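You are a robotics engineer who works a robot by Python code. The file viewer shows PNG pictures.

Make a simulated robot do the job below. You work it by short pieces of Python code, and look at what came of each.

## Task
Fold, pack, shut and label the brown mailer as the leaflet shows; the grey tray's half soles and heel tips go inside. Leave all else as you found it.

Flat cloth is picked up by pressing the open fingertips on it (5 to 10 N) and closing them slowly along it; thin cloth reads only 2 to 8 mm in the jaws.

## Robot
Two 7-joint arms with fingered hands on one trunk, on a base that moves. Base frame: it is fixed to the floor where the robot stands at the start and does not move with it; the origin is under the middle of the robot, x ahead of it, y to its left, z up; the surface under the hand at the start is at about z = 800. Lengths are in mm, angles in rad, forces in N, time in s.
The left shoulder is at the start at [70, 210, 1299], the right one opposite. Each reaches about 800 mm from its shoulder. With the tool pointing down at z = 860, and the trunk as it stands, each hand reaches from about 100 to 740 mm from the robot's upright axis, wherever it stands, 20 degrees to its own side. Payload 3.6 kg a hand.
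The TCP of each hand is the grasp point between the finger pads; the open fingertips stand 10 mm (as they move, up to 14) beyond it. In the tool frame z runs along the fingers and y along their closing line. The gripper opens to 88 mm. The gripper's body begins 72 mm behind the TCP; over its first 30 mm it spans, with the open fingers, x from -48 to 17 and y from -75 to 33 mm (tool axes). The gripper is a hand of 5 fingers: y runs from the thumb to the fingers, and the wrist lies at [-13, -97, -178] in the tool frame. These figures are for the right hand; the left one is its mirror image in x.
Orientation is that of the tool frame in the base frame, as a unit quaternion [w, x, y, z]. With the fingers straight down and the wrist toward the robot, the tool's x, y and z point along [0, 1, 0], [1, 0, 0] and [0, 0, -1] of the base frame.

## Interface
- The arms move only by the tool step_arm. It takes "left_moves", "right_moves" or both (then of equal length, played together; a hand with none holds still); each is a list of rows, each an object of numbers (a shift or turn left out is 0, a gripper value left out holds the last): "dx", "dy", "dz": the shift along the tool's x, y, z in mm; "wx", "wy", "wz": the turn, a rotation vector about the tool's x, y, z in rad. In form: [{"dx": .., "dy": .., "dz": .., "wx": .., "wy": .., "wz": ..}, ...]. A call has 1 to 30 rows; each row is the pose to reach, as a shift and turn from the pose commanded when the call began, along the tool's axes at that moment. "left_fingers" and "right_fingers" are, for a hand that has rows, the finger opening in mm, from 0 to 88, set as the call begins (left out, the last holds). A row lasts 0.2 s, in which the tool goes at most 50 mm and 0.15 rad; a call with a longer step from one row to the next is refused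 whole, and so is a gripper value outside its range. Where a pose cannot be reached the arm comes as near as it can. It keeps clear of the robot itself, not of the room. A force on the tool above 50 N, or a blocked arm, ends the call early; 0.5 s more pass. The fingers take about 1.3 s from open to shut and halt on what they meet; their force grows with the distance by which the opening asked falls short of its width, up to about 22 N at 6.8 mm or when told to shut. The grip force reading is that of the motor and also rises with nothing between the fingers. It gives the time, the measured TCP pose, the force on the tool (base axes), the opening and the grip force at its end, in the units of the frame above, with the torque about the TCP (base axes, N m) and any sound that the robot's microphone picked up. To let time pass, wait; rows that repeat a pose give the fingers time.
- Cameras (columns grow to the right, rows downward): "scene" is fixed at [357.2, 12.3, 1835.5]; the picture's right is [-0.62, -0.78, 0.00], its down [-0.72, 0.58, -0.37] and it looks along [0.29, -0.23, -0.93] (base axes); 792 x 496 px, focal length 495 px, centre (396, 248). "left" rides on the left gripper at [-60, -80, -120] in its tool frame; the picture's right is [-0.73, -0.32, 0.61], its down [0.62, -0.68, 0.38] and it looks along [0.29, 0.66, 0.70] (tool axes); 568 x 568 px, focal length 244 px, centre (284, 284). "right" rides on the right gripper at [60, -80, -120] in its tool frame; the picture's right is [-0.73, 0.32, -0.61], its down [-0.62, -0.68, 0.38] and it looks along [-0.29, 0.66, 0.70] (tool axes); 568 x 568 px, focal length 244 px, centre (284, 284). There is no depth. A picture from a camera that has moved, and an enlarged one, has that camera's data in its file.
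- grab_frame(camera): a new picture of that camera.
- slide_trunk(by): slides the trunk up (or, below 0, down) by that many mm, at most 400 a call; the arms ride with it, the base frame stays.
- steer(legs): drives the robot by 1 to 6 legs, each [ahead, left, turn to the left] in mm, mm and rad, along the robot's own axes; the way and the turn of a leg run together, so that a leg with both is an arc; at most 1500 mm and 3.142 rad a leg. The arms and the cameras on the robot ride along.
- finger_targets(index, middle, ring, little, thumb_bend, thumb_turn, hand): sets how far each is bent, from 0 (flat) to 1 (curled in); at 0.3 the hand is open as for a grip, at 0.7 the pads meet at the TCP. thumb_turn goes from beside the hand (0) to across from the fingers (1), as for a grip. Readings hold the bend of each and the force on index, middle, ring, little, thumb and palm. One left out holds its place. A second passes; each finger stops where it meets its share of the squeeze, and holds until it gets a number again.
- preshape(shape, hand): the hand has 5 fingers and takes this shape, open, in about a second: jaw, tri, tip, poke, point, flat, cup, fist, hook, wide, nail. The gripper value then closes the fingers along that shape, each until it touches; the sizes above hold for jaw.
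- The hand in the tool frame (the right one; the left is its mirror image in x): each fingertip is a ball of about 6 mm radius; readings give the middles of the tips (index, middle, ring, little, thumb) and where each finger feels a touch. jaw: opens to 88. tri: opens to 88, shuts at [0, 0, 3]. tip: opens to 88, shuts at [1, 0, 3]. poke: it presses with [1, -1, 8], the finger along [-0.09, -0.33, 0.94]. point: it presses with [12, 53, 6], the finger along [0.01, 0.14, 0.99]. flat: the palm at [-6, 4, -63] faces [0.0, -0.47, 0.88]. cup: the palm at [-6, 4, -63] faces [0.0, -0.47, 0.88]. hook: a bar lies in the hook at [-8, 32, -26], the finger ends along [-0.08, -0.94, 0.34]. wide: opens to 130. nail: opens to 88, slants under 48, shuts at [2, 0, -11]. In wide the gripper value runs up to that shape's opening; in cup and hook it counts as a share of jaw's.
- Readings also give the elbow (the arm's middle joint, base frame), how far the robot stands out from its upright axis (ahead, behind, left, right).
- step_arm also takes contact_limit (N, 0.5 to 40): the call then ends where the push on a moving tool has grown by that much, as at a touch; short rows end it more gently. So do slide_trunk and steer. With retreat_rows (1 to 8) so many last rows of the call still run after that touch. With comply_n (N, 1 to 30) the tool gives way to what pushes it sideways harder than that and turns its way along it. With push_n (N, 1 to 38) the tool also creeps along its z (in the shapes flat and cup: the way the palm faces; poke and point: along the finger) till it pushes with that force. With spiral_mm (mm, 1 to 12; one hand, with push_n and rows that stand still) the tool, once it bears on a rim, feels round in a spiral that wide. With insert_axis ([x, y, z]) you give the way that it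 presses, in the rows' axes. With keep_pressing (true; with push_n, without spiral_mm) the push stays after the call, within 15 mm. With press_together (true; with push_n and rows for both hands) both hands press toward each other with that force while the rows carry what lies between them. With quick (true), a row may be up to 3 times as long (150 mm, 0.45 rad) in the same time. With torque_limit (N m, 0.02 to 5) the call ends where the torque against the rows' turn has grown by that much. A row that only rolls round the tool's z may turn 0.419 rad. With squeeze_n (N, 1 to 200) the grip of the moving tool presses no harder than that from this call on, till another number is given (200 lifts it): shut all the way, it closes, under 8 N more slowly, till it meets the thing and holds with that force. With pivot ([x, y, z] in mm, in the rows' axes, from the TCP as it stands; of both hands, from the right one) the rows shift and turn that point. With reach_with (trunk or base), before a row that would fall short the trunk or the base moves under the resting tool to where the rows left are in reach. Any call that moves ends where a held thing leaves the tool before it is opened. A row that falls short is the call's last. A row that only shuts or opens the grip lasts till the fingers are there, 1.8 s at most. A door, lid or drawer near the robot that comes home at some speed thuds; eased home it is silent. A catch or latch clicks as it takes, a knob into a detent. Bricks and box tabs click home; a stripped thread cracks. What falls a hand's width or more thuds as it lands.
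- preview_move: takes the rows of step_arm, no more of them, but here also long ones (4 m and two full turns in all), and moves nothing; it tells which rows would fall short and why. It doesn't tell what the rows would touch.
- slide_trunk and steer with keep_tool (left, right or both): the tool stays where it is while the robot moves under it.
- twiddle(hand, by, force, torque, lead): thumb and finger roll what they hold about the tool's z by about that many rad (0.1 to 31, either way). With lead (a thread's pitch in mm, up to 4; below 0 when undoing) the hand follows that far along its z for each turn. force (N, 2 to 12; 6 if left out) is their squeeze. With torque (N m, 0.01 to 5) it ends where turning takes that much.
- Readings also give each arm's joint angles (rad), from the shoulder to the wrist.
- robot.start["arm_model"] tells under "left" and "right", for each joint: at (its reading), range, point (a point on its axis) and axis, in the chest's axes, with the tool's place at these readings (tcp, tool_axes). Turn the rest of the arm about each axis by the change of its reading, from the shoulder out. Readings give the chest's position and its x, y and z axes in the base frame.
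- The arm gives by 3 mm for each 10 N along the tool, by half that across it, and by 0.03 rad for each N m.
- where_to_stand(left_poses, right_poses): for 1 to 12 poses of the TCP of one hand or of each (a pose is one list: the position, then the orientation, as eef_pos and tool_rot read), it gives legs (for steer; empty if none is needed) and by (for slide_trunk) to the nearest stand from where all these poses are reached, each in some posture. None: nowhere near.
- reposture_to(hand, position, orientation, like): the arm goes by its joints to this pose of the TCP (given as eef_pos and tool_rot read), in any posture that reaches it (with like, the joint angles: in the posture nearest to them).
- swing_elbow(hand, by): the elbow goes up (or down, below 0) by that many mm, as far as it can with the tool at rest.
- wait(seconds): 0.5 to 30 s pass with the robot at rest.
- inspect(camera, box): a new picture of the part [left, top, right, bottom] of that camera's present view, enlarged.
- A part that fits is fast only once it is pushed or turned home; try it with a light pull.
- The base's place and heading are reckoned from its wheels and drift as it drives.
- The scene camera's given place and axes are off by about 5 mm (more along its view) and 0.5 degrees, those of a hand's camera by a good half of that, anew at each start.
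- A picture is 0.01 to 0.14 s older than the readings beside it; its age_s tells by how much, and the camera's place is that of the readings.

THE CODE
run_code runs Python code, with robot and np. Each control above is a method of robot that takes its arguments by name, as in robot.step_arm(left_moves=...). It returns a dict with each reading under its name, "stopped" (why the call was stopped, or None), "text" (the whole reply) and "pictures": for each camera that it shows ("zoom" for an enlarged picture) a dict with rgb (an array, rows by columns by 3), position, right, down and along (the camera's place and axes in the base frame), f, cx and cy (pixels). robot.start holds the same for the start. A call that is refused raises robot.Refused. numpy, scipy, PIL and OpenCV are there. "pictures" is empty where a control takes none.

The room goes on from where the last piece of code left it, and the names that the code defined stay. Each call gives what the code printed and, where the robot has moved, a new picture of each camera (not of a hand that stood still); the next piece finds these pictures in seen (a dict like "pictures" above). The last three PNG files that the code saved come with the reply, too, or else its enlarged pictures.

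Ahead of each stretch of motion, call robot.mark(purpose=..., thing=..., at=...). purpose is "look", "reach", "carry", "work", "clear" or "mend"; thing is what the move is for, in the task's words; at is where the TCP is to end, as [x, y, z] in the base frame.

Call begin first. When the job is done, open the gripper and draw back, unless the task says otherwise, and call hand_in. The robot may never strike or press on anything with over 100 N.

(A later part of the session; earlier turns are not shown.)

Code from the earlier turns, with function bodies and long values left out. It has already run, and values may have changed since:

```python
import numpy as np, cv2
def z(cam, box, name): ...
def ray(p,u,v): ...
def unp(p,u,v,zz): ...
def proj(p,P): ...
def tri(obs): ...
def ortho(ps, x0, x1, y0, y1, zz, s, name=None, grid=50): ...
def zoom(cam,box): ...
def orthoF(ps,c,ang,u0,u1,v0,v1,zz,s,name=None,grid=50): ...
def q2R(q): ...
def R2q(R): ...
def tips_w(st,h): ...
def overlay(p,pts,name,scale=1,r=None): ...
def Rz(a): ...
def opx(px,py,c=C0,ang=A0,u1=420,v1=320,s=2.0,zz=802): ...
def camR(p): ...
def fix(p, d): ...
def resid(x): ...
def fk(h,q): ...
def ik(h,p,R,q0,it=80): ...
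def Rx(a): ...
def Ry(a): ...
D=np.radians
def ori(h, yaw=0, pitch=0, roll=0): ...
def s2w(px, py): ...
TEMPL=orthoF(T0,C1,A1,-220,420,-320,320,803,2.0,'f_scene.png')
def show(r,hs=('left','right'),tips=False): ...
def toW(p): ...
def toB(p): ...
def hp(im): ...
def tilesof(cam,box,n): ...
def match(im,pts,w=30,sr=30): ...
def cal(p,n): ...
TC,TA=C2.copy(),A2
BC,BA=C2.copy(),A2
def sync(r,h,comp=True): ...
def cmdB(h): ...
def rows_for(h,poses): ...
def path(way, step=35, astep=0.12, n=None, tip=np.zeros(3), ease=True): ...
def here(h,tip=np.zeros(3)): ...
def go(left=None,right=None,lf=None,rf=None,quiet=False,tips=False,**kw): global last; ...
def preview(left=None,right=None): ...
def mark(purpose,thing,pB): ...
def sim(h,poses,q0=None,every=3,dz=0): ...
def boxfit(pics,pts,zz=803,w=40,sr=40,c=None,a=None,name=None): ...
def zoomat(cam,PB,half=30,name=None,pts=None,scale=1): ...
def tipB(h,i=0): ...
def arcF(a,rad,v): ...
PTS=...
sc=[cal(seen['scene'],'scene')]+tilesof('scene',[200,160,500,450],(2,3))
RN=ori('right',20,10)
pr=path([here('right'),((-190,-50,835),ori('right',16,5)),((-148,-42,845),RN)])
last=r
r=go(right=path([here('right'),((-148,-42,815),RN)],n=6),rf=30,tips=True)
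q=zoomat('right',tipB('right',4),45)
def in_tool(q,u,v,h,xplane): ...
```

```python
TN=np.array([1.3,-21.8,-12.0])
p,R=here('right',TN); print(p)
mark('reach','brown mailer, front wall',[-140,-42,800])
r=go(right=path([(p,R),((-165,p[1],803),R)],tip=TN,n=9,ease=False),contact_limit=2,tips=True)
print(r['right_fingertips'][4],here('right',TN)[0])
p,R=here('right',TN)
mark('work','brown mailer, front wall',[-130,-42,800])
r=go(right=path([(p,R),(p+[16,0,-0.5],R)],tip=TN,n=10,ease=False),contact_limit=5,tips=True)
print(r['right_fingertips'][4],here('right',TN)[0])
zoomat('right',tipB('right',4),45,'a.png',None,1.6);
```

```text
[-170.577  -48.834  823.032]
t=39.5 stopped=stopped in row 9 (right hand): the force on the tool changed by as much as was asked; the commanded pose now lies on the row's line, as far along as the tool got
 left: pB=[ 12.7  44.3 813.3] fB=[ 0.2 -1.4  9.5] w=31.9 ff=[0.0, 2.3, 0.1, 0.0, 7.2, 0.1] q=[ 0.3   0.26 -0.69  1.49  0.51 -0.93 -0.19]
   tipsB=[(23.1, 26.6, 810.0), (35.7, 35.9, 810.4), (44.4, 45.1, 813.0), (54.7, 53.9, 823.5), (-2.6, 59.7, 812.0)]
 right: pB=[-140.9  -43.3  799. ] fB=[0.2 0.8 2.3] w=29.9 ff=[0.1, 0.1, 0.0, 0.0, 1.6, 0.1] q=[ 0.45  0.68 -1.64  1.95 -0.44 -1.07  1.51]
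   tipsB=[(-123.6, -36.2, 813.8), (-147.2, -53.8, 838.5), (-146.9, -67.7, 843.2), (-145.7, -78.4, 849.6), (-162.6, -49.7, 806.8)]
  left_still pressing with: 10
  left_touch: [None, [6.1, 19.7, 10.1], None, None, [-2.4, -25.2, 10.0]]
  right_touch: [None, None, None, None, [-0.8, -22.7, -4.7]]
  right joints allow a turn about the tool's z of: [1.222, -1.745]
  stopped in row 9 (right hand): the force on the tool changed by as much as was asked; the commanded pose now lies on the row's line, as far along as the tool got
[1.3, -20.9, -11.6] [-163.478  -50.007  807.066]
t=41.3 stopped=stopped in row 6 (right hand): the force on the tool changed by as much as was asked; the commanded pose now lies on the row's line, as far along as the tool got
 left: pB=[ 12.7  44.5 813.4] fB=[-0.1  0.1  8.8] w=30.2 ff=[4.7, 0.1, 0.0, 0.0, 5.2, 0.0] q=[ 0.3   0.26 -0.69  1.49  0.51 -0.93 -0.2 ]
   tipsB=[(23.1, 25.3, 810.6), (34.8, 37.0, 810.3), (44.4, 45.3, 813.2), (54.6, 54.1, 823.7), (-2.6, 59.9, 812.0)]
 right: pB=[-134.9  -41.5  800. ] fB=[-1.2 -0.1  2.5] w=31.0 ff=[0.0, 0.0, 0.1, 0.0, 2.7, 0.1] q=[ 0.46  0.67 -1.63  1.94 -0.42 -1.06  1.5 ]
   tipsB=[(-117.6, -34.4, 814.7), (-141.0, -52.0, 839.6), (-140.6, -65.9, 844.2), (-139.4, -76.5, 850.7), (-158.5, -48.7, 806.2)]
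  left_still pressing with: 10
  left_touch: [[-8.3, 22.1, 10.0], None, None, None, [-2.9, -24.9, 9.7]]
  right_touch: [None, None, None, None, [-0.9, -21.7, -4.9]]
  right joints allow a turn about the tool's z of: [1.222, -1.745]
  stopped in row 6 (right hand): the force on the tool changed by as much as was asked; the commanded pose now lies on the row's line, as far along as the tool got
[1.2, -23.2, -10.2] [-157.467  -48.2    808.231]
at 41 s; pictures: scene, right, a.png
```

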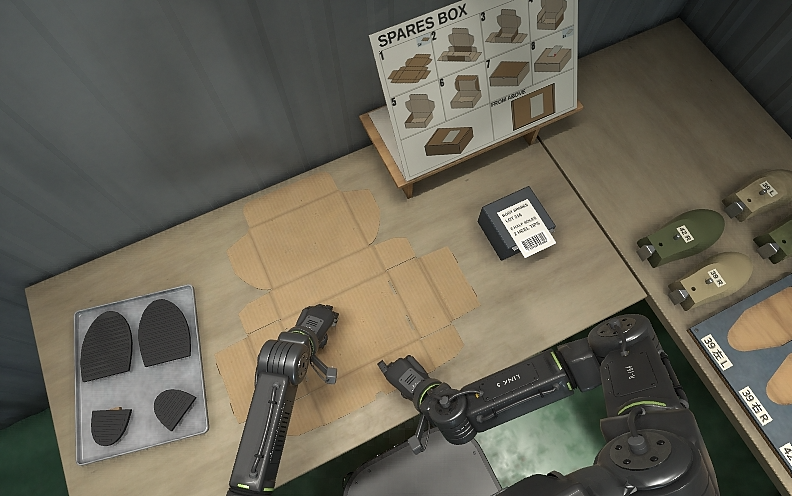

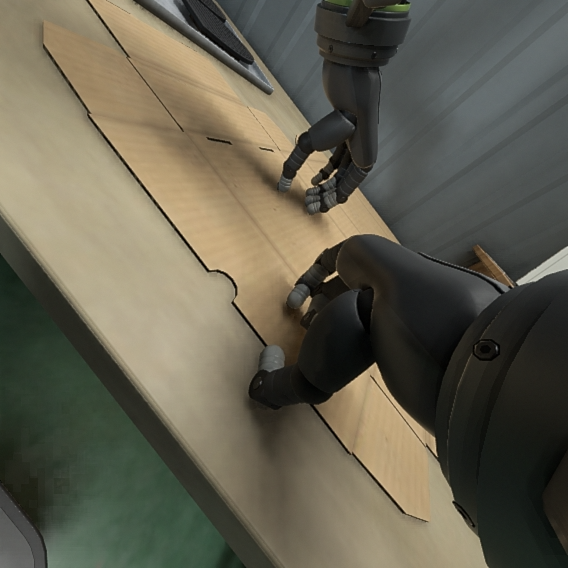

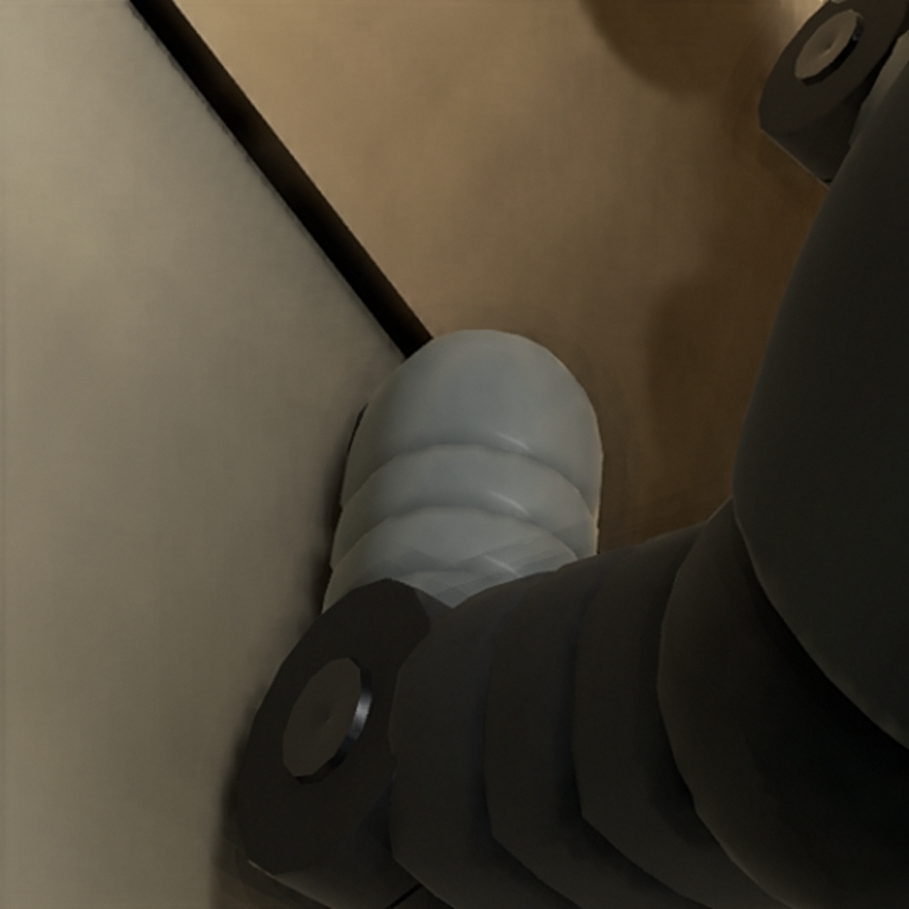

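```python
p,R=here('right',TN)
r=go(right=path([(p,R),(p+[8,0,0],R)],tip=TN,n=8,ease=False),contact_limit=6,tips=True)
print(r['right_fingertips'][4],here('right',TN)[0],r['right_ft_torque'])
zoomat('right',tipB('right',4),45,'a.png',None,1.6);
```

```text
t=43.5 stopped=None
 left: pB=[ 13.1  44.8 813.6] fB=[ 1.5  0.3 11.7] w=28.6 ff=[1.0, 0.0, 0.1, 0.0, 10.7, 0.0] q=[ 0.3   0.26 -0.69  1.49  0.51 -0.93 -0.2 ]
   tipsB=[(23.5, 25.5, 810.8), (35.3, 37.2, 810.5), (44.8, 45.5, 813.3), (55.1, 54.2, 823.9), (-1.1, 61.6, 811.1)]
 right: pB=[-128.7  -41.3  799.2] fB=[-4.2 -0.7  0.5] w=31.2 ff=[0.1, 0.0, 0.0, 0.1, 5.9, 0.1] q=[ 0.47  0.67 -1.62  1.93 -0.4  -1.05  1.49]
   tipsB=[(-111.4, -34.3, 813.9), (-134.9, -51.9, 838.8), (-134.5, -65.7, 843.4), (-133.2, -76.3, 849.9), (-152.2, -48.5, 805.4)]
  left_still pressing with: 10
  left_touch: [[-8.4, 21.3, 10.2], None, None, None, [-2.3, -23.6, 10.2]]
  right_touch: [None, None, None, None, [-1.8, -17.4, -4.6]]
  right joints allow a turn about the tool's z of: [1.222, -1.745]
[1.2, -23.2, -10.2] [-149.467  -48.2    808.231] [0.04, -0.03, -0.03]
at 43 s; pictures: scene, right, a.png
```

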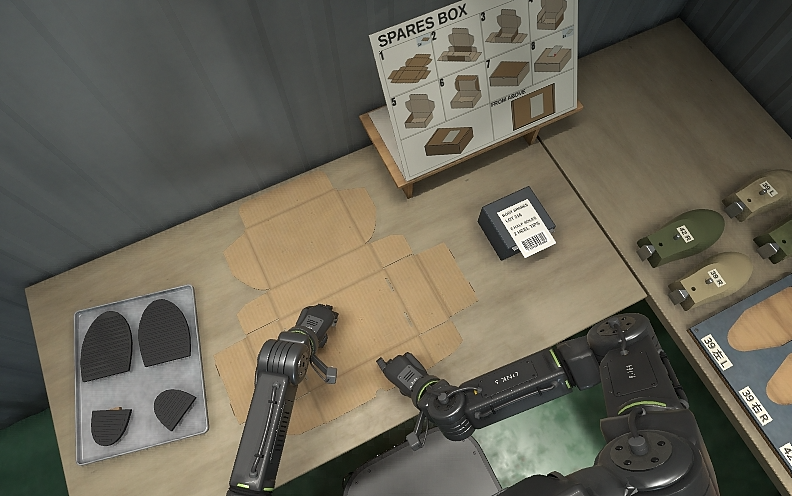

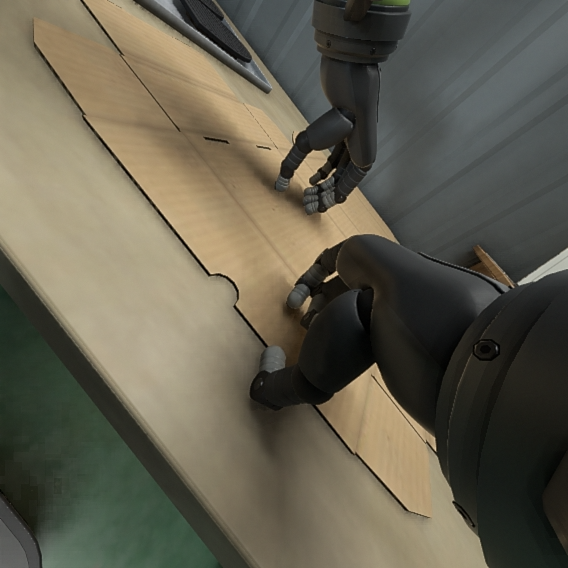

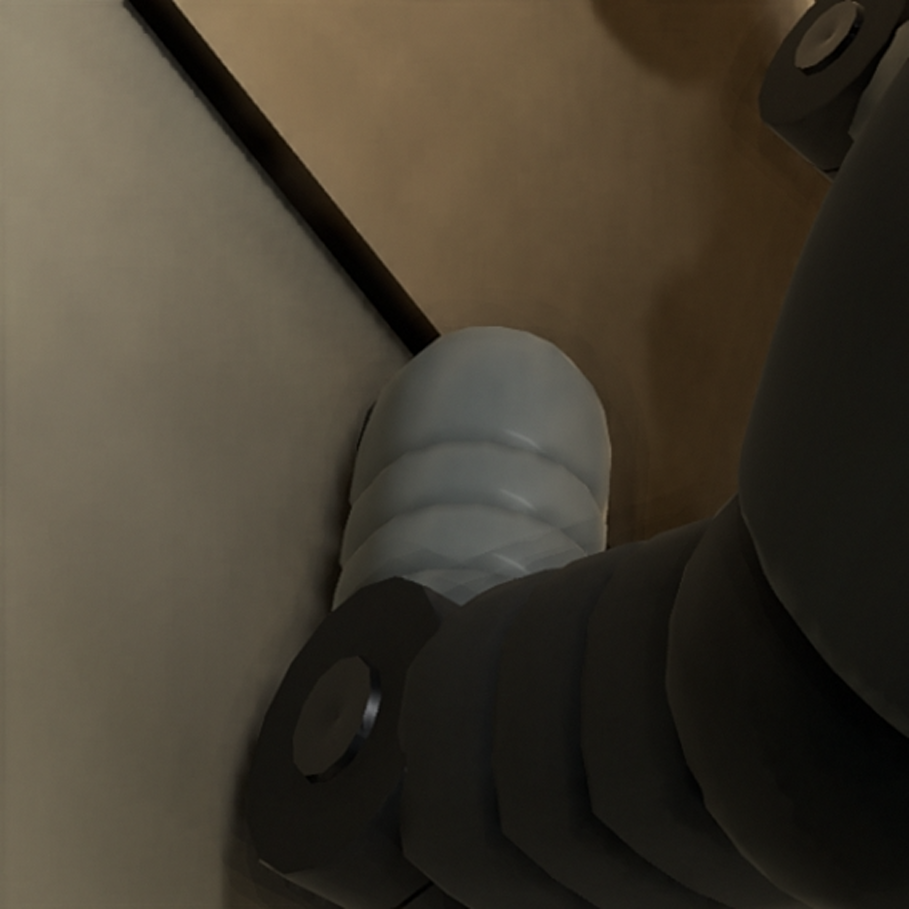

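```python
p,R=here('right',TN)
way=[(p,R),(p+[0.8,0,4],R),(p+[1.8,0,9],Ry(D(-3))@R),(p+[3.2,0,14],Ry(D(-6))@R)]
pr=path(way,tip=TN,n=8)
mark('work','brown mailer, front wall',pr[-1][0])
r=go(right=pr+[pr[-1]]*2,tips=True)
print(r['right_fingertips'][4],here('right',TN)[0],r['right_ft_torque'])
zoomat('right',tipB('right',4),45,'a.png',None,1.6);
```

```text
t=45.9 stopped=None
 left: pB=[ 13.2  44.9 813.5] fB=[ 2.  -0.8 10.6] w=30.4 ff=[1.0, 0.0, 0.0, 0.0, 9.4, 0.1] q=[ 0.3   0.26 -0.69  1.49  0.51 -0.93 -0.2 ]
   tipsB=[(23.5, 25.6, 810.7), (35.3, 37.3, 810.4), (44.9, 45.6, 813.2), (55.2, 54.3, 823.8), (-2.7, 59.1, 810.1)]
 right: pB=[-122.8  -43.2  815.4] fB=[-0.1 -0.3  0.4] w=30.2 ff=[0.1, 0.1, 0.0, 0.1, 0.0, 0.1] q=[ 0.44  0.68 -1.62  1.96 -0.54 -1.09  1.52]
   tipsB=[(-107.1, -36.2, 831.9), (-133.2, -53.7, 854.1), (-133.3, -67.6, 858.7), (-132.8, -78.2, 865.3), (-145.2, -50.2, 820.8)]
  left_mean force: [2.26, -0.79, 9.72]
  left_still pressing with: 10
  left_touch: [[-8.1, 21.7, 9.8], None, None, None, [-4.9, -23.8, 9.7]]
  right_mean force: [-0.15, 0.13, 0.08]
  right joints allow a turn about the tool's z of: [1.396, -1.745]
[0.7, -21.2, -11.5] [-146.267  -48.2    822.231] [0.02, -0.01, -0.01]
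at 46 s; pictures: scene, right, a.png
```

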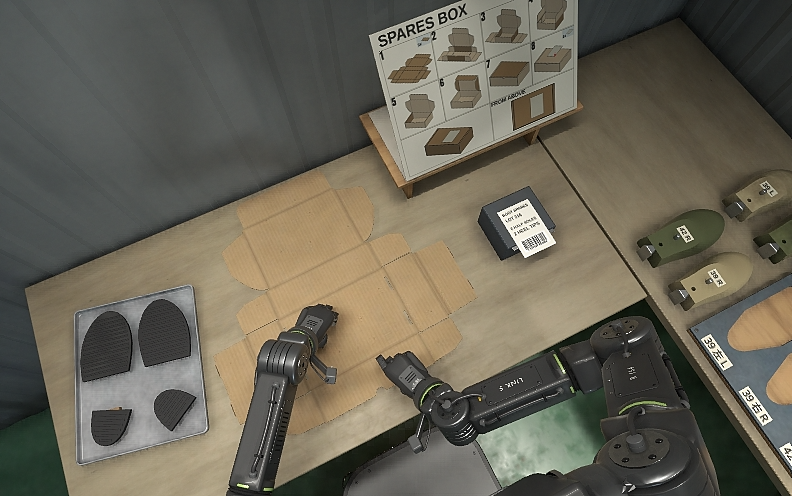

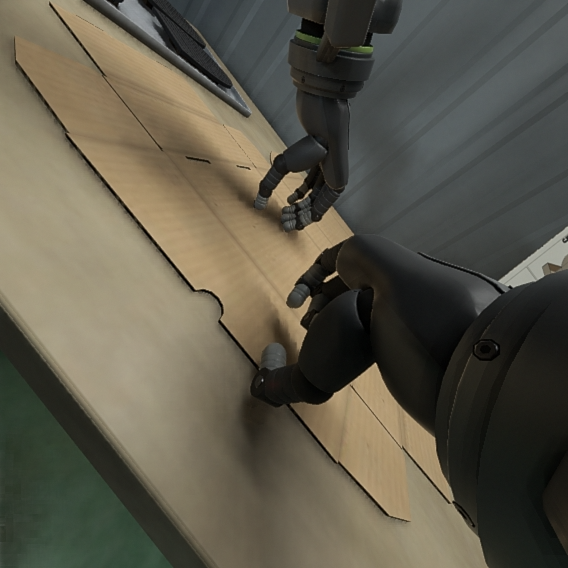

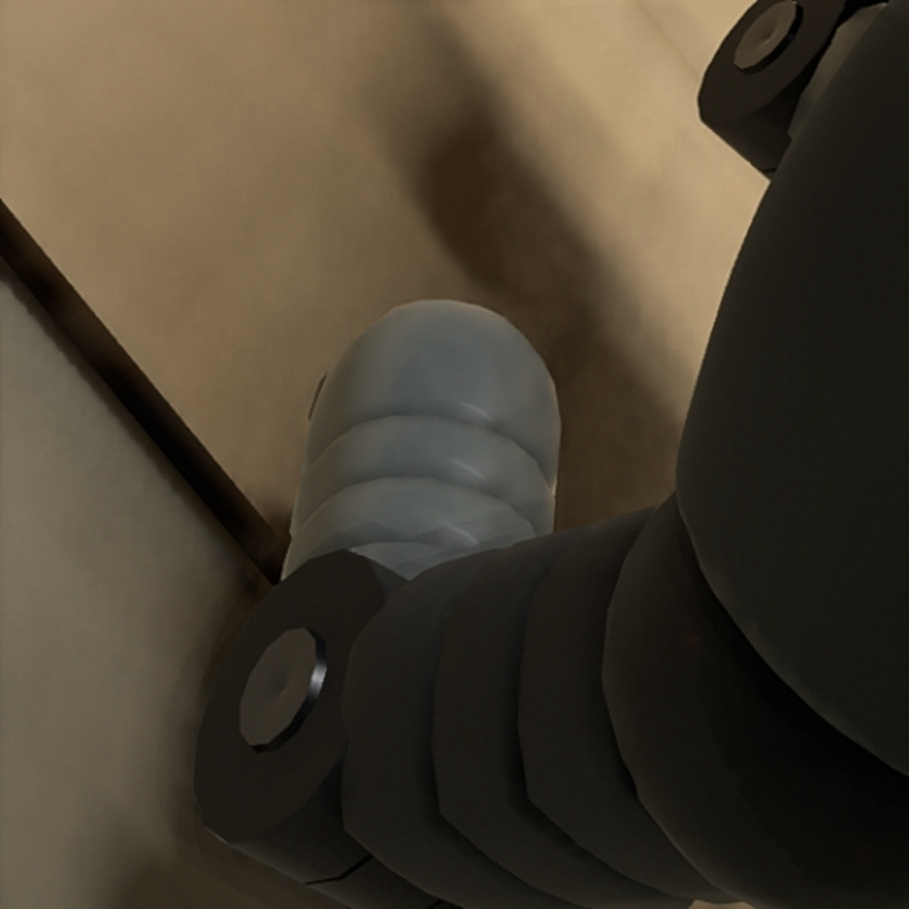

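```python
def refit(pics,pts,thr=0.75,**k):
    global BC,BA
    m=boxfit(pics,pts,**k); m=m[m[:,4]>thr]
    A=[];bb=[]
    for u,v,du,dv,_ in m: A+=[[1,0,-v],[0,1,u]]; bb+=[du,dv]
    x,res,_,_=np.linalg.lstsq(np.array(A,float),np.array(bb),rcond=None)
    print('shift',x[:2].round(2),'deg',np.degrees(x[2]).round(2),'rms',np.sqrt(np.mean((np.array(A)@x-bb)**2)).round(2))
    BC=BC+(Rz(BA)@[x[0],x[1],0])[:2]; BA=BA+x[2]
    print('box in table frame',(Rz(-TA)@np.r_[BC-TC,0])[:2].round(1),np.degrees(BA-TA).round(2))
sc=[cal(seen['scene'],'scene')]+tilesof('scene',[200,160,500,450],(2,3))
P2=[(43,-119),(-43,-119),(83,-197),(153,-120),(76,-272),(-76,-272),(310,-115),(310,115),(76,272),(153,120)]
refit(sc,P2); refit(sc,P2)
orthoF(sc,BC,BA,-220,120,-320,320,803,2.0,'f_scene.png')
rc=[cal(seen['right'],'right')]+tilesof('right',[0,0,460,540],(3,3))
orthoF(rc,BC,BA,-220,120,-320,320,803,2.0,'f_right.png');
```

```text
[[  43.   -119.     12.5     3.      0.9 ]
 [ -43.   -119.     12.5    -1.      0.87]
 [  83.   -197.     15.5     4.5     0.92]
 [ 153.   -120.     12.5     8.      0.94]
 [  76.   -272.     18.5     3.5     0.81]
 [ -76.   -272.     18.5    -1.5     0.89]
 [ 310.   -115.     12.     13.5     0.89]
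 [ 310.    115.      3.     13.5     0.91]
 [  76.    272.     -2.5     2.5     0.65]
 [ 153.    120.      3.      7.5     0.95]]
shift [7.65 1.18] deg 2.29 rms 0.29
box in table frame [7.7 1.2] 2.29
[[  43.   -119.      0.     -0.5     0.96]
 [ -43.   -119.      0.5    -0.5     0.93]
 [  83.   -197.      0.      0.      0.95]
 [ 153.   -120.      0.      0.      0.98]
 [  76.   -272.      0.     -0.5     0.85]
 [ -76.   -272.      0.5     0.      0.9 ]
 [ 310.   -115.      0.     -0.5     0.95]
 [ 310.    115.      0.5    -0.5     0.96]
 [  76.    272.    -16.5     0.5     0.54]
 [ 153.    120.      0.5     0.      0.98]]
shift [ 0.29 -0.2 ] deg -0.04 rms 0.23
box in table frame [8. 1.] 2.25
at 46 s; pictures: f_scene.png, f_right.png
```

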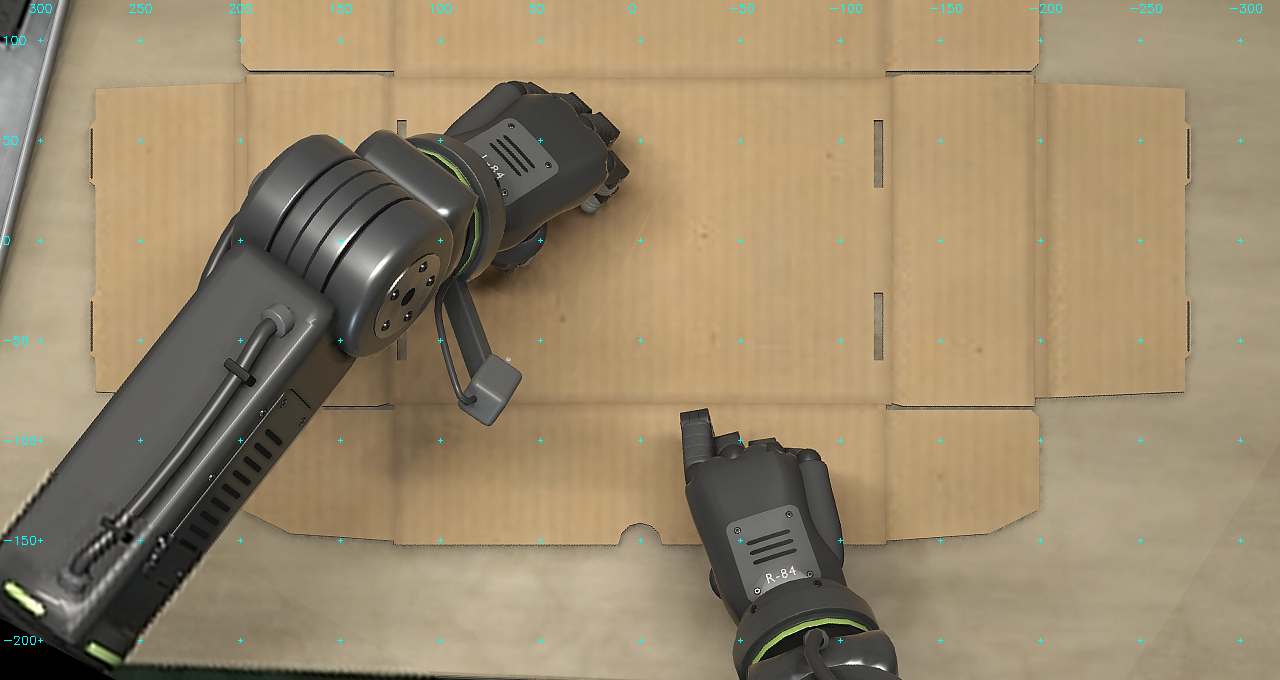

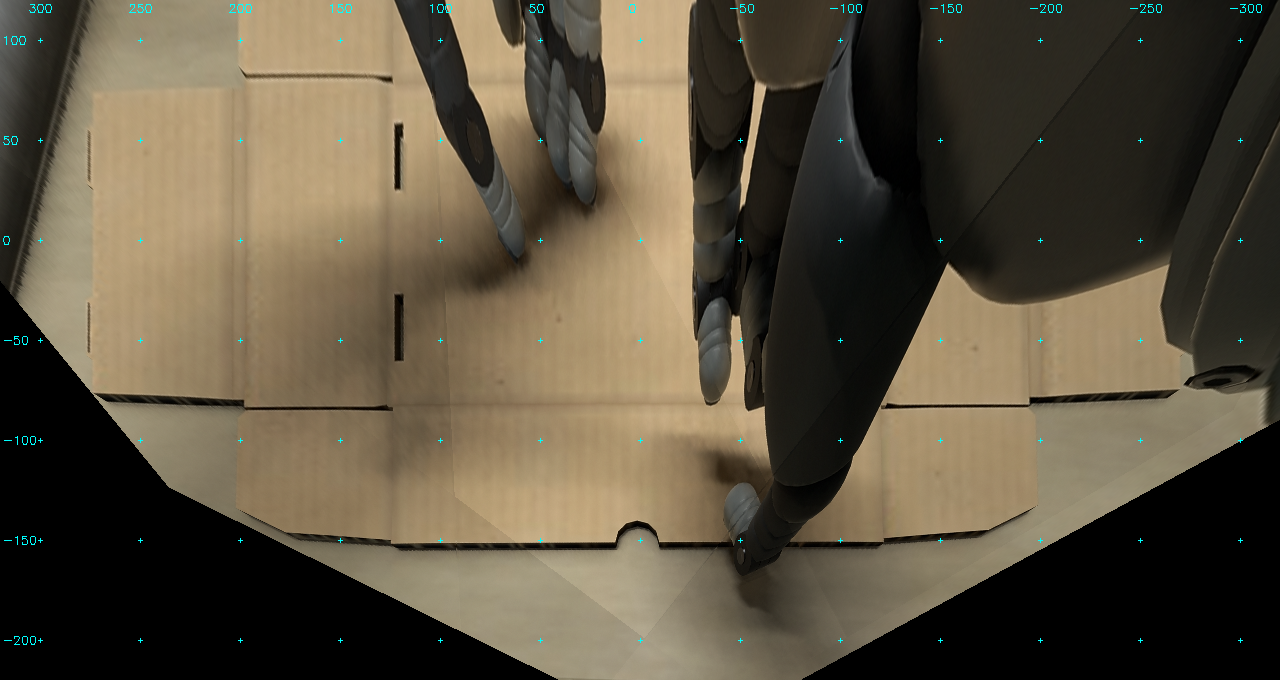

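```python
def T2B(p): return toB(Rz(TA)@np.array(p,float)+np.r_[TC,0])
RLw=ori('left',65,0)
sync(last,'left')
p,R=here('left')
pl=path([(p,R),(p+[-4,0,14],R),((-8,42,832),RLw)],step=20)
RN=ori('right',30,20)
p,R=here('right',TN)
pr=path([(p,R),(p+[-30,-6,14],R),(T2B((-262,-75,830)),RN)],tip=TN,step=25)
n=max(len(pl),len(pr))
pl=path([here('left'),(here('left')[0]+[-4,0,14],here('left')[1]),((-8,42,832),RLw)],n=n)
sim('left',pl);sim('right',pr); preview(pl,pr)
```

```text
0 [ 0.36  0.34 -0.79  1.55  0.54 -0.93 -0.08] 0.0 0.0 elb [-273.  315. 1028.] wr [ -53.  124. 1004.]
3 [ 0.52  0.47 -1.04  1.55  0.75 -0.83 -0.1 ] 0.0 0.0 elb [-239.  347. 1059.] wr [ -48.  131. 1009.]
6 [ 0.63  0.5  -1.17  1.52  0.94 -0.78 -0.26] 0.0 0.0 elb [-219.  354. 1078.] wr [ -37.  135. 1010.]
0 [ 0.2   0.69 -1.35  2.02 -0.56 -1.03  1.32] 0.0 0.0 elb [-363. -357. 1049.] wr [-276.  -89.  971.]
3 [-0.17  0.73 -1.09  2.12 -0.72 -0.82  1.18] 0.0 0.0 elb [-447. -368. 1054.] wr [-329. -113.  972.]
6 [-0.27  0.84 -1.13  2.12 -0.97 -0.68  1.36] 0.0 0.0 elb [-469. -392. 1079.] wr [-376. -141.  960.]
every row is in reach
left fingertips at the last pose, as now bent (base frame): [[610.0, -21.0, 824.0], [624.0, -17.0, 824.0], [637.0, -15.0, 827.0], [650.0, -12.0, 837.0], [603.0, 21.0, 824.0]]
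right fingertips at the last pose, as now bent (base frame): [[369.0, -46.0, 842.0], [341.0, -65.0, 860.0], [341.0, -79.0, 865.0], [342.0, -90.0, 870.0], [332.0, -60.0, 828.0]]
at 46 s; pictures: scene
```

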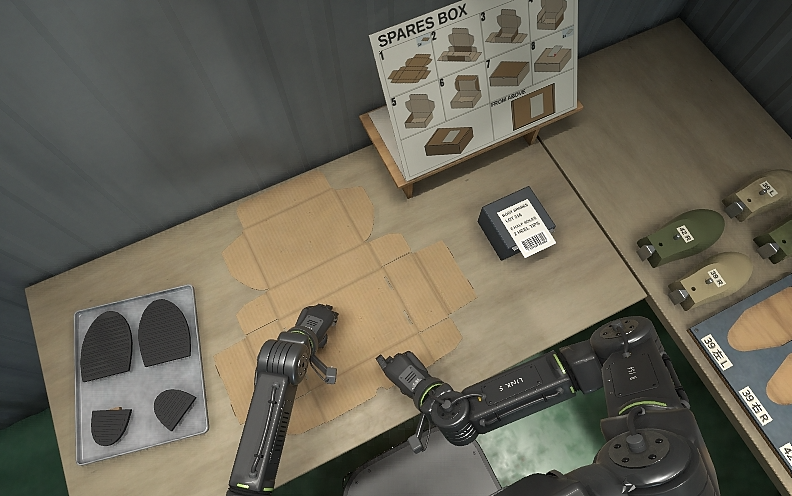

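```python
mark('mend','brown mailer',[-8,42,800])
go(pl,pr,rf=45,quiet=True)
r=robot.preshape(shape='wide',hand='left'); last=r
print(r['left_fingertips'],r['left_width'],r['right_fingertips'])
p,R=here('left')
r=go(path([(p,R),(p+[0,0,-42],R)],n=12,ease=False),contact_limit=3,tips=True)
print(r['left_fingertips'])
```

```text
[[-4.5, 69.4, -11.3], [8.8, 67.2, -8.1], [23.2, 66.0, -11.0], [38.4, 60.9, -26.9], [0.3, -70.1, -11.2]] 127.2 [[0.4, 28.5, -10.8], [-7.8, -2.6, -40.6], [-21.0, -6.1, -45.9], [-31.4, -7.4, -52.7], [0.6, -28.3, -11.2]]
t=51.5 stopped=stopped in row 11 (left hand): the force on the tool changed by as much as was asked; the commanded pose now lies on the row's line, as far along as the tool got
 left: pB=[ -9.3  40.4 795.9] fB=[-0.7  0.3  0.5] w=130.0 ff=[0.1, 0.9, 0.1, 0.1, 0.0, 0.0] q=[ 0.36  0.31 -0.78  1.41  0.81 -0.9  -0.57]
   tipsB=[(16.8, -26.2, 809.3), (30.2, -20.5, 807.1), (42.3, -13.5, 810.0), (53.4, -2.8, 828.0), (-39.8, 104.8, 808.8)]
 right: pB=[-250.5  -55.1  824.6] fB=[-0.3 -0.2 -0.9] w=44.2 ff=[0.0, 0.0, 0.1, 0.1, 0.0, 0.0] q=[ 0.28  0.87 -1.79  2.1  -1.   -1.    1.66]
   tipsB=[(-230.8, -43.3, 844.7), (-261.1, -70.1, 861.7), (-258.9, -84.1, 865.5), (-256.9, -94.9, 871.4), (-277.2, -69.8, 825.2)]
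  left_touch: [None, [8.8, 74.4, -6.4], None, None, None]
  left joints allow a turn about the tool's z of: [1.396, -1.222]
  stopped in row 11 (left hand): the force on the tool changed by as much as was asked; the commanded pose now lies on the row's line, as far along as the tool got
[[-4.8, 71.4, -13.2], [9.7, 71.9, -11.0], [23.7, 70.8, -13.9], [38.3, 65.9, -31.9], [0.0, -71.3, -13.1]]
at 51 s; pictures: scene, right, left
```

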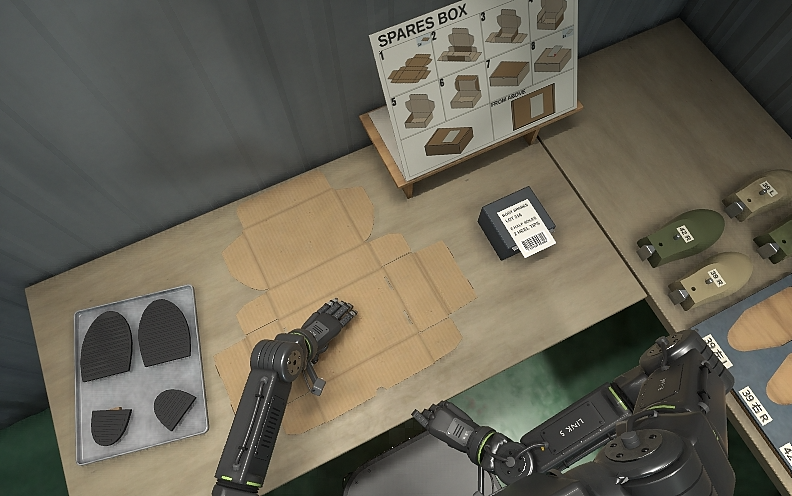

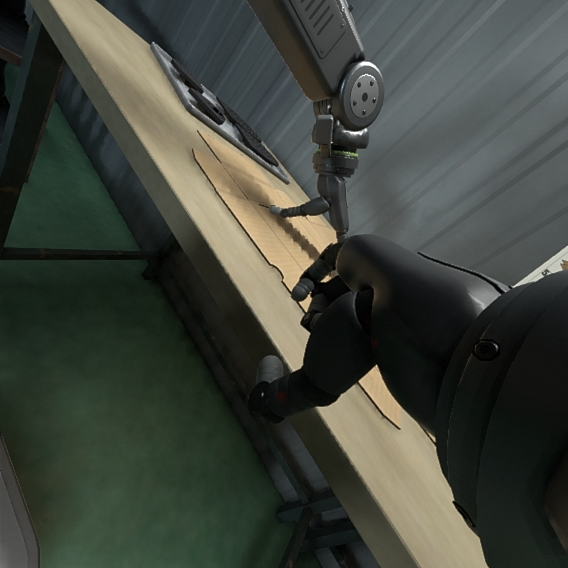

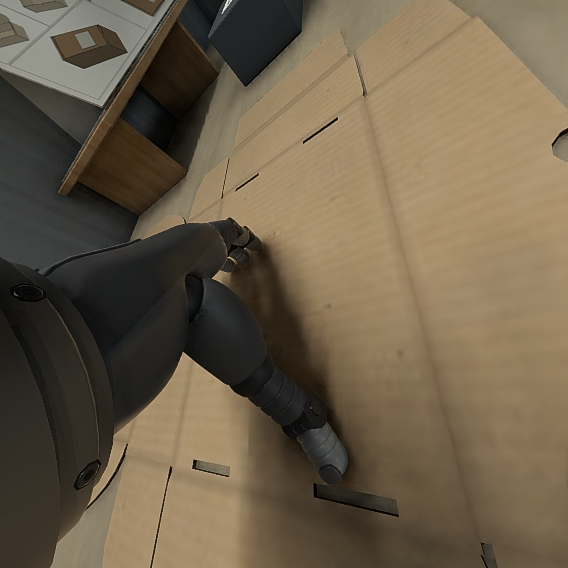

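```python
p,R=here('left')
mark('carry','brown mailer',[-105,44,795])
pl=[(p,R)]*3+path([(p,R),(p+[-25,1,0],R)],step=8,ease=False)
r=go(pl,push_n=8,keep_pressing=True,tips=True)
sc=[cal(robot.grab_frame(camera='scene')['pictures']['scene'],'scene')]
m=boxfit(sc,P2,sr=70)
```

```text
t=53.5 stopped=None
 left: pB=[-31.4  41.6 794.9] fB=[3.7 1.2 7.7] w=130.0 ff=[0.1, 5.6, 0.0, 0.0, 2.4, 0.0] q=[ 0.3   0.34 -0.78  1.5   0.76 -0.89 -0.52]
   tipsB=[(-5.0, -24.9, 808.5), (9.5, -19.9, 807.0), (20.5, -12.1, 809.3), (31.4, -1.3, 827.3), (-62.2, 105.9, 807.5)]
 right: pB=[-250.8  -55.2  824.7] fB=[-0.2  0.3 -0.1] w=44.2 ff=[0.0, 0.0, 0.1, 0.0, 0.0, 0.0] q=[ 0.28  0.87 -1.79  2.1  -1.   -1.    1.66]
   tipsB=[(-231.1, -43.4, 844.8), (-261.4, -70.2, 861.8), (-259.2, -84.2, 865.6), (-257.2, -95.0, 871.5), (-277.5, -69.8, 825.3)]
  left_still pressing with: 8
  left_touch: [None, [7.5, 76.7, -7.5], None, None, [0.0, -71.2, -8.3]]
  left joints allow a turn about the tool's z of: [1.745, -1.222]
Traceback (most recent call last):
  File "code36", line 7, in <module>
    m=boxfit(sc,P2,sr=70)
  File "code20", line 5, in boxfit
    m=match(im,pts,w,sr); print(m); return m
  File "code12", line 20, in match
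    m=cv2.matchTemplate(s,t,cv2.TM_CCOEFF_NORMED); _,mx,_,l=cv2.minMaxLoc(m)
cv2.error: OpenCV(4.12.0) /io/opencv/modules/imgproc/src/templmatch.cpp:1179: error: (-215:Assertion failed) _img.size().height <= _templ.size().height && _img.size().width <= _templ.size().width in function 'matchTemplate'
at 53 s; pictures: scene, left
```

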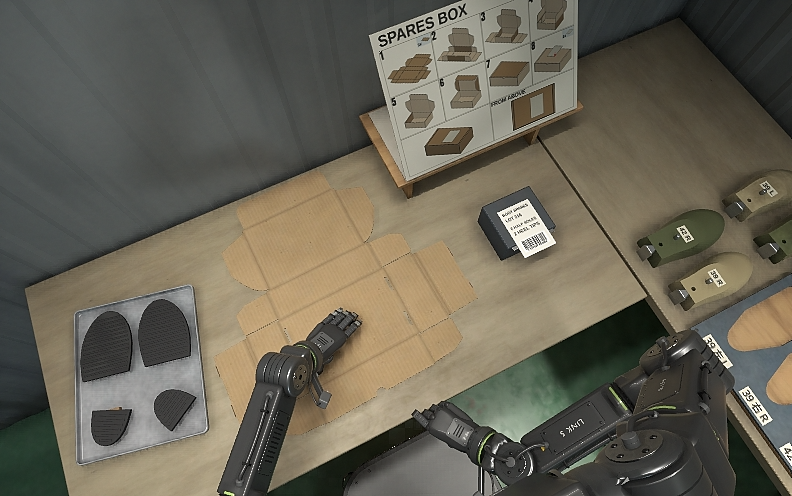

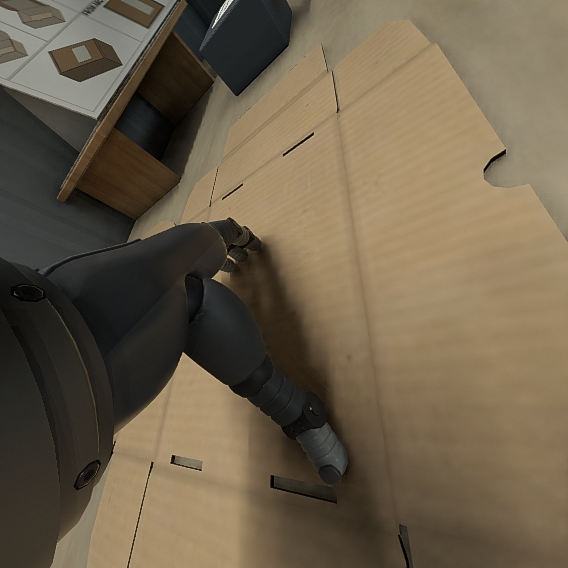

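```python
sync(last,'left')
ML=np.array([9.7,71.9,-11.0]); IR=np.array([0.8,50.4,1.2])
RdL=ori('left',5,-6); RdR=ori('right',10,-8)
p,R=here('left',ML)
wl=[(p,R),(p+[8,15,25],R),((80,200,835),ori('left',15,-5)),((94,238,809),RdL)]
p,R=here('right',IR)
wr=[(p,R),((-120,-110,870),ori('right',24,10)),((60,-225,845),ori('right',12,-6)),((94,-238,809),RdR)]
pl=path(wl,tip=ML); pr=path(wr,tip=IR); n=max(len(pl),len(pr))
pl=path(wl,tip=ML,n=n); pr=path(wr,tip=IR,n=n)
sim('left',pl,every=5);sim('right',pr,every=5); preview(pl,pr)
mark('mend','brown mailer',pr[-1][0])
r=go(pl,pr,rf=88,tips=True)
```

```text
0 [ 0.38  0.43 -0.87  1.55  0.81 -0.88 -0.43] 0.0 0.0 elb [-271.  339. 1038.] wr [-58. 144. 991.]
5 [ 0.42  0.64 -0.98  1.69  0.63 -0.83  0.15] 0.0 0.0 elb [-272.  397. 1068.] wr [ -72.  192. 1007.]
10 [ 0.43  0.78 -0.98  1.72  0.46 -0.9   0.66] 0.0 0.0 elb [-278.  430. 1092.] wr [ -69.  240. 1015.]
13 [ 0.47  0.76 -1.02  1.59  0.4  -0.89  0.86] 0.0 0.0 elb [-271.  426. 1092.] wr [-56. 254. 993.]
0 [ 0.08  0.94 -1.49  2.17 -0.89 -0.86  1.5 ] 0.0 0.0 elb [-401. -414. 1095.] wr [-360. -151.  973.]
5 [ 0.16  1.07 -1.09  2.2  -0.09 -0.77  1.08] 0.0 0.0 elb [-382. -442. 1134.] wr [-239. -209. 1029.]
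10 [ 0.56  0.96 -1.11  1.75  0.61 -0.8   0.68] 0.0 0.0 elb [-305. -423. 1139.] wr [ -82. -261. 1040.]
13 [ 0.66  0.79 -1.14  1.4   0.75 -0.76  0.51] 0.0 0.0 elb [-266. -388. 1122.] wr [ -23. -272. 1007.]
every row is in reach
left fingertips at the last pose, as now bent (base frame): [[740.0, 162.0, 808.0], [745.0, 176.0, 807.0], [747.0, 189.0, 809.0], [749.0, 205.0, 828.0], [605.0, 204.0, 824.0]]
right fingertips at the last pose, as now bent (base frame): [[642.0, -295.0, 825.0], [615.0, -301.0, 858.0], [612.0, -315.0, 865.0], [612.0, -325.0, 871.0], [585.0, -294.0, 834.0]]
t=56.9 stopped=None
 left: pB=[ 19.6 235.1 804. ] fB=[-0.1 -0.6 -0.2] w=129.9 ff=[0.1, 0.1, 0.0, 0.0, 0.0, 0.0] q=[ 0.12  0.41 -0.36  1.6   0.26 -1.05  0.32]
   tipsB=[(91.2, 223.5, 809.3), (92.5, 237.6, 807.0), (93.3, 252.0, 810.3), (91.8, 266.6, 828.8), (-49.2, 240.4, 824.3)]
 right: pB=[  44.1 -247.   817.8] fB=[ 0.4  0.6 -0.2] w=86.0 ff=[0.1, 0.0, 0.0, 0.0, 0.1, 0.0] q=[ 1.08  0.83 -1.81  1.42  0.78 -0.54  0.9 ]
   tipsB=[(91.5, -238.2, 808.7), (48.0, -254.1, 858.4), (47.6, -267.6, 864.2), (49.0, -277.9, 871.1), (-4.5, -255.6, 823.7)]
  left joints allow a turn about the tool's z of: [1.745, -1.047]
  right joints allow a turn about the tool's z of: [2.094, -0.175]
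at 57 s; pictures: scene, right, left
```

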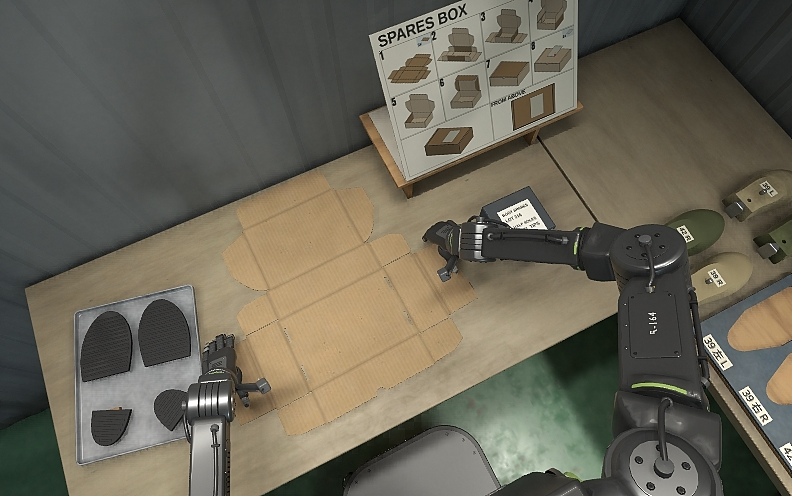

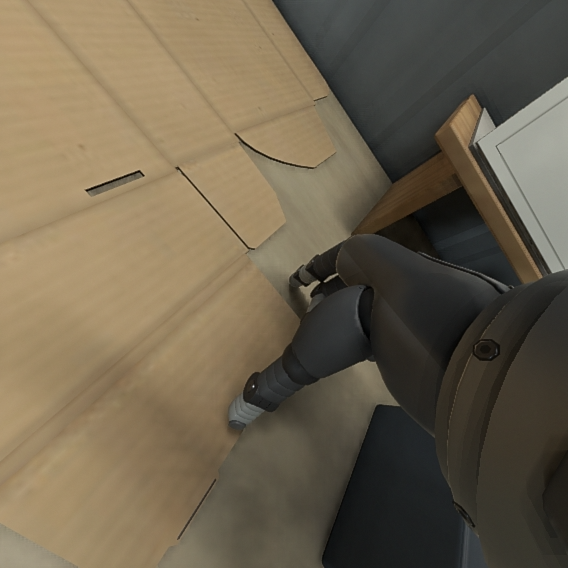

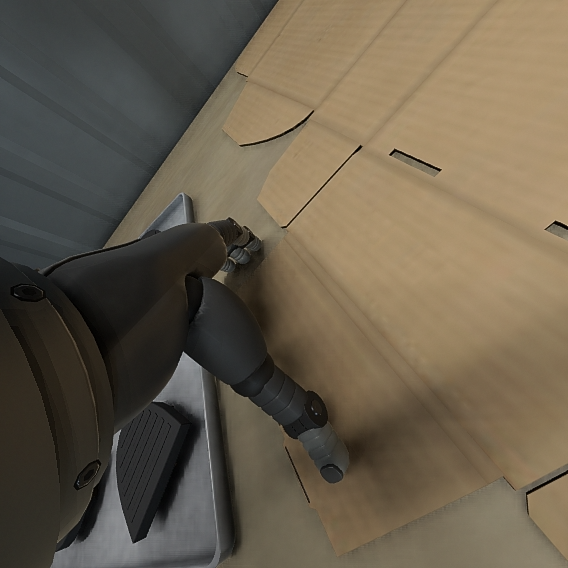

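```python
pL,RL_=here('left',ML); pR,RR_=here('right',IR)
eL=T2B((-5,238,0)); eL[2]=pL[2]-2; eR=T2B((-5,-238,0)); eR[2]=pR[2]-2.5
a=pL+[-2,0,-2]; b2=pR+[-2,0,-2.5]
pl=path([(pL,RL_),(a,RL_)],tip=ML,n=3)+path([(a,RL_),(eL,RL_)],tip=ML,n=13)
pr=path([(pR,RR_),(b2,RR_)],tip=IR,n=3)+path([(b2,RR_),(eR,RR_)],tip=IR,n=13)
mark('carry','brown mailer',pr[-1][0])
r=go(pl,pr,push_n=3,tips=True)
```

```text
t=60.7 stopped=None
 left: pB=[-79.2 235.1 803. ] fB=[ 0.3 -0.6  1. ] w=129.9 ff=[0.4, 0.7, 0.1, 0.0, 0.0, 0.0] q=[-0.2   0.48 -0.31  1.91  0.16 -1.06  0.42]
   tipsB=[(-8.5, 223.8, 807.6), (-6.3, 237.6, 806.1), (-5.5, 252.0, 809.4), (-7.1, 266.6, 828.0), (-148.1, 240.4, 823.2)]
 right: pB=[ -71.5 -247.3  813.6] fB=[ 0.5 -0.6  1.2] w=77.7 ff=[1.1, 0.1, 0.1, 0.0, 0.1, 0.0] q=[ 0.84  1.08 -1.7   1.83  0.36 -0.66  1.18]
   tipsB=[(-24.5, -239.0, 806.1), (-67.4, -254.6, 854.2), (-67.9, -268.1, 859.9), (-66.5, -278.4, 866.8), (-120.1, -255.8, 819.7)]
  left_touch: [[-5.5, 67.1, -8.4], [6.9, 72.6, -5.1], None, None, None]
  right_touch: [[2.3, 51.2, 6.0], None, None, None, None]
  left joints allow a turn about the tool's z of: [3.84, -1.047]
  right joints allow a turn about the tool's z of: [0.873, -0.524]
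at 61 s; pictures: scene, right, left
```

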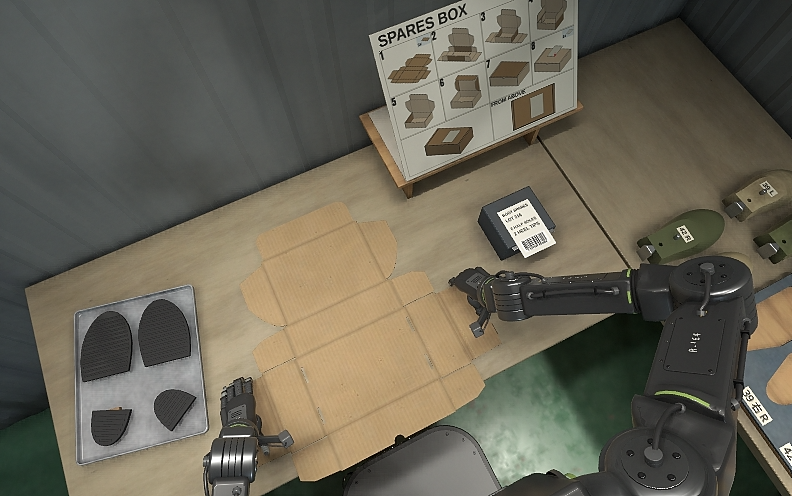

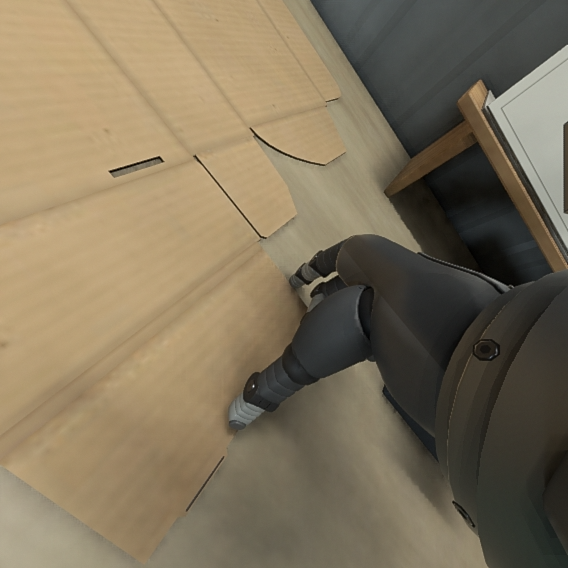

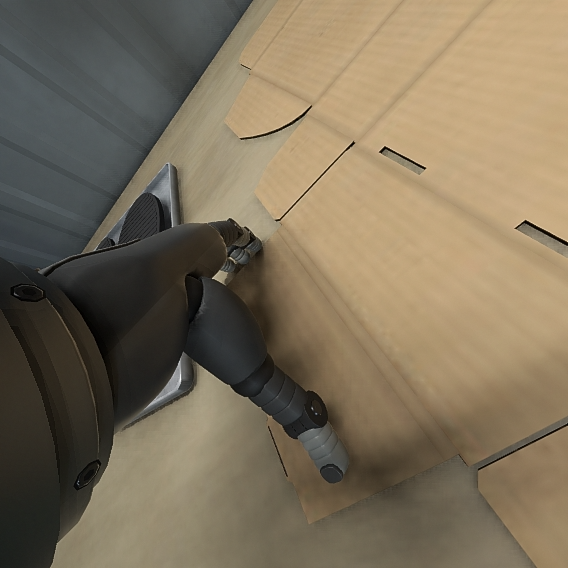

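```python
def match(im,pts,w=30,sr=30):
    pad=200
    A=np.pad(hp(TEMPL),pad);B=np.pad(hp(im),pad);out=[]
    for (u,v) in pts:
        x=int((320-v)*2)+pad;y=int((420-u)*2)+pad
        t=A[y-w:y+w,x-w:x+w]; s=B[y-w-sr:y+w+sr,x-w-sr:x+w+sr]
        m=cv2.matchTemplate(s,t,cv2.TM_CCOEFF_NORMED); _,mx,_,l=cv2.minMaxLoc(m)
        out.append((u,v,-(l[1]-sr)/2,-(l[0]-sr)/2,round(mx,2)))
    return np.array(out)
def setbox(u,v,deg):
    global BC,BA
    BC=TC+(Rz(TA)@[u,v,0])[:2]; BA=TA+D(deg)
setbox(-88,0,0)
sc=[cal(seen['scene'],'scene')]+tilesof('scene',[220,190,520,490],(2,3))
P3=[(43,-119),(-43,-119),(43,119),(-43,119),(153,-120),(310,-115),(310,115),(153,120),(135,199),(135,-199)]
refit(sc,P3); refit(sc,P3,name='f_scene.png')
```

```text
[[  43.   -119.     -5.5     1.5     0.96]
 [ -43.   -119.     -6.      2.5     0.96]
 [  43.    119.     -2.      1.5     0.92]
 [ -43.    119.     -2.5     2.5     0.94]
 [ 153.   -120.     -5.5    -0.5     0.97]
 [ 310.   -115.     -5.5    -2.5     0.91]
 [ 310.    115.     -2.5    -2.5     0.94]
 [ 153.    120.     -2.5    -1.      0.97]
 [ 135.    199.     -2.      0.      0.86]
 [ 135.   -199.     -6.5     0.      0.87]]
shift [-4.05  1.77] deg -0.78 rms 0.29
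box in table frame [-92.1   1.8] -0.78
[[  43.   -119.      0.      0.      0.98]
 [ -43.   -119.      0.      0.      0.96]
 [  43.    119.      0.      0.5     0.91]
 [ -43.    119.      0.      0.      0.94]
 [ 153.   -120.      0.      0.      0.98]
 [ 310.   -115.      0.      0.      0.92]
 [ 310.    115.      0.      0.      0.95]
 [ 153.    120.      0.      0.      0.98]
 [ 135.    199.     -0.5     0.      0.86]
 [ 135.   -199.      0.      0.      0.88]]
shift [-0.05  0.03] deg 0.01 rms 0.15
box in table frame [-92.1   1.8] -0.76
at 64 s; pictures: f_scene.png
```

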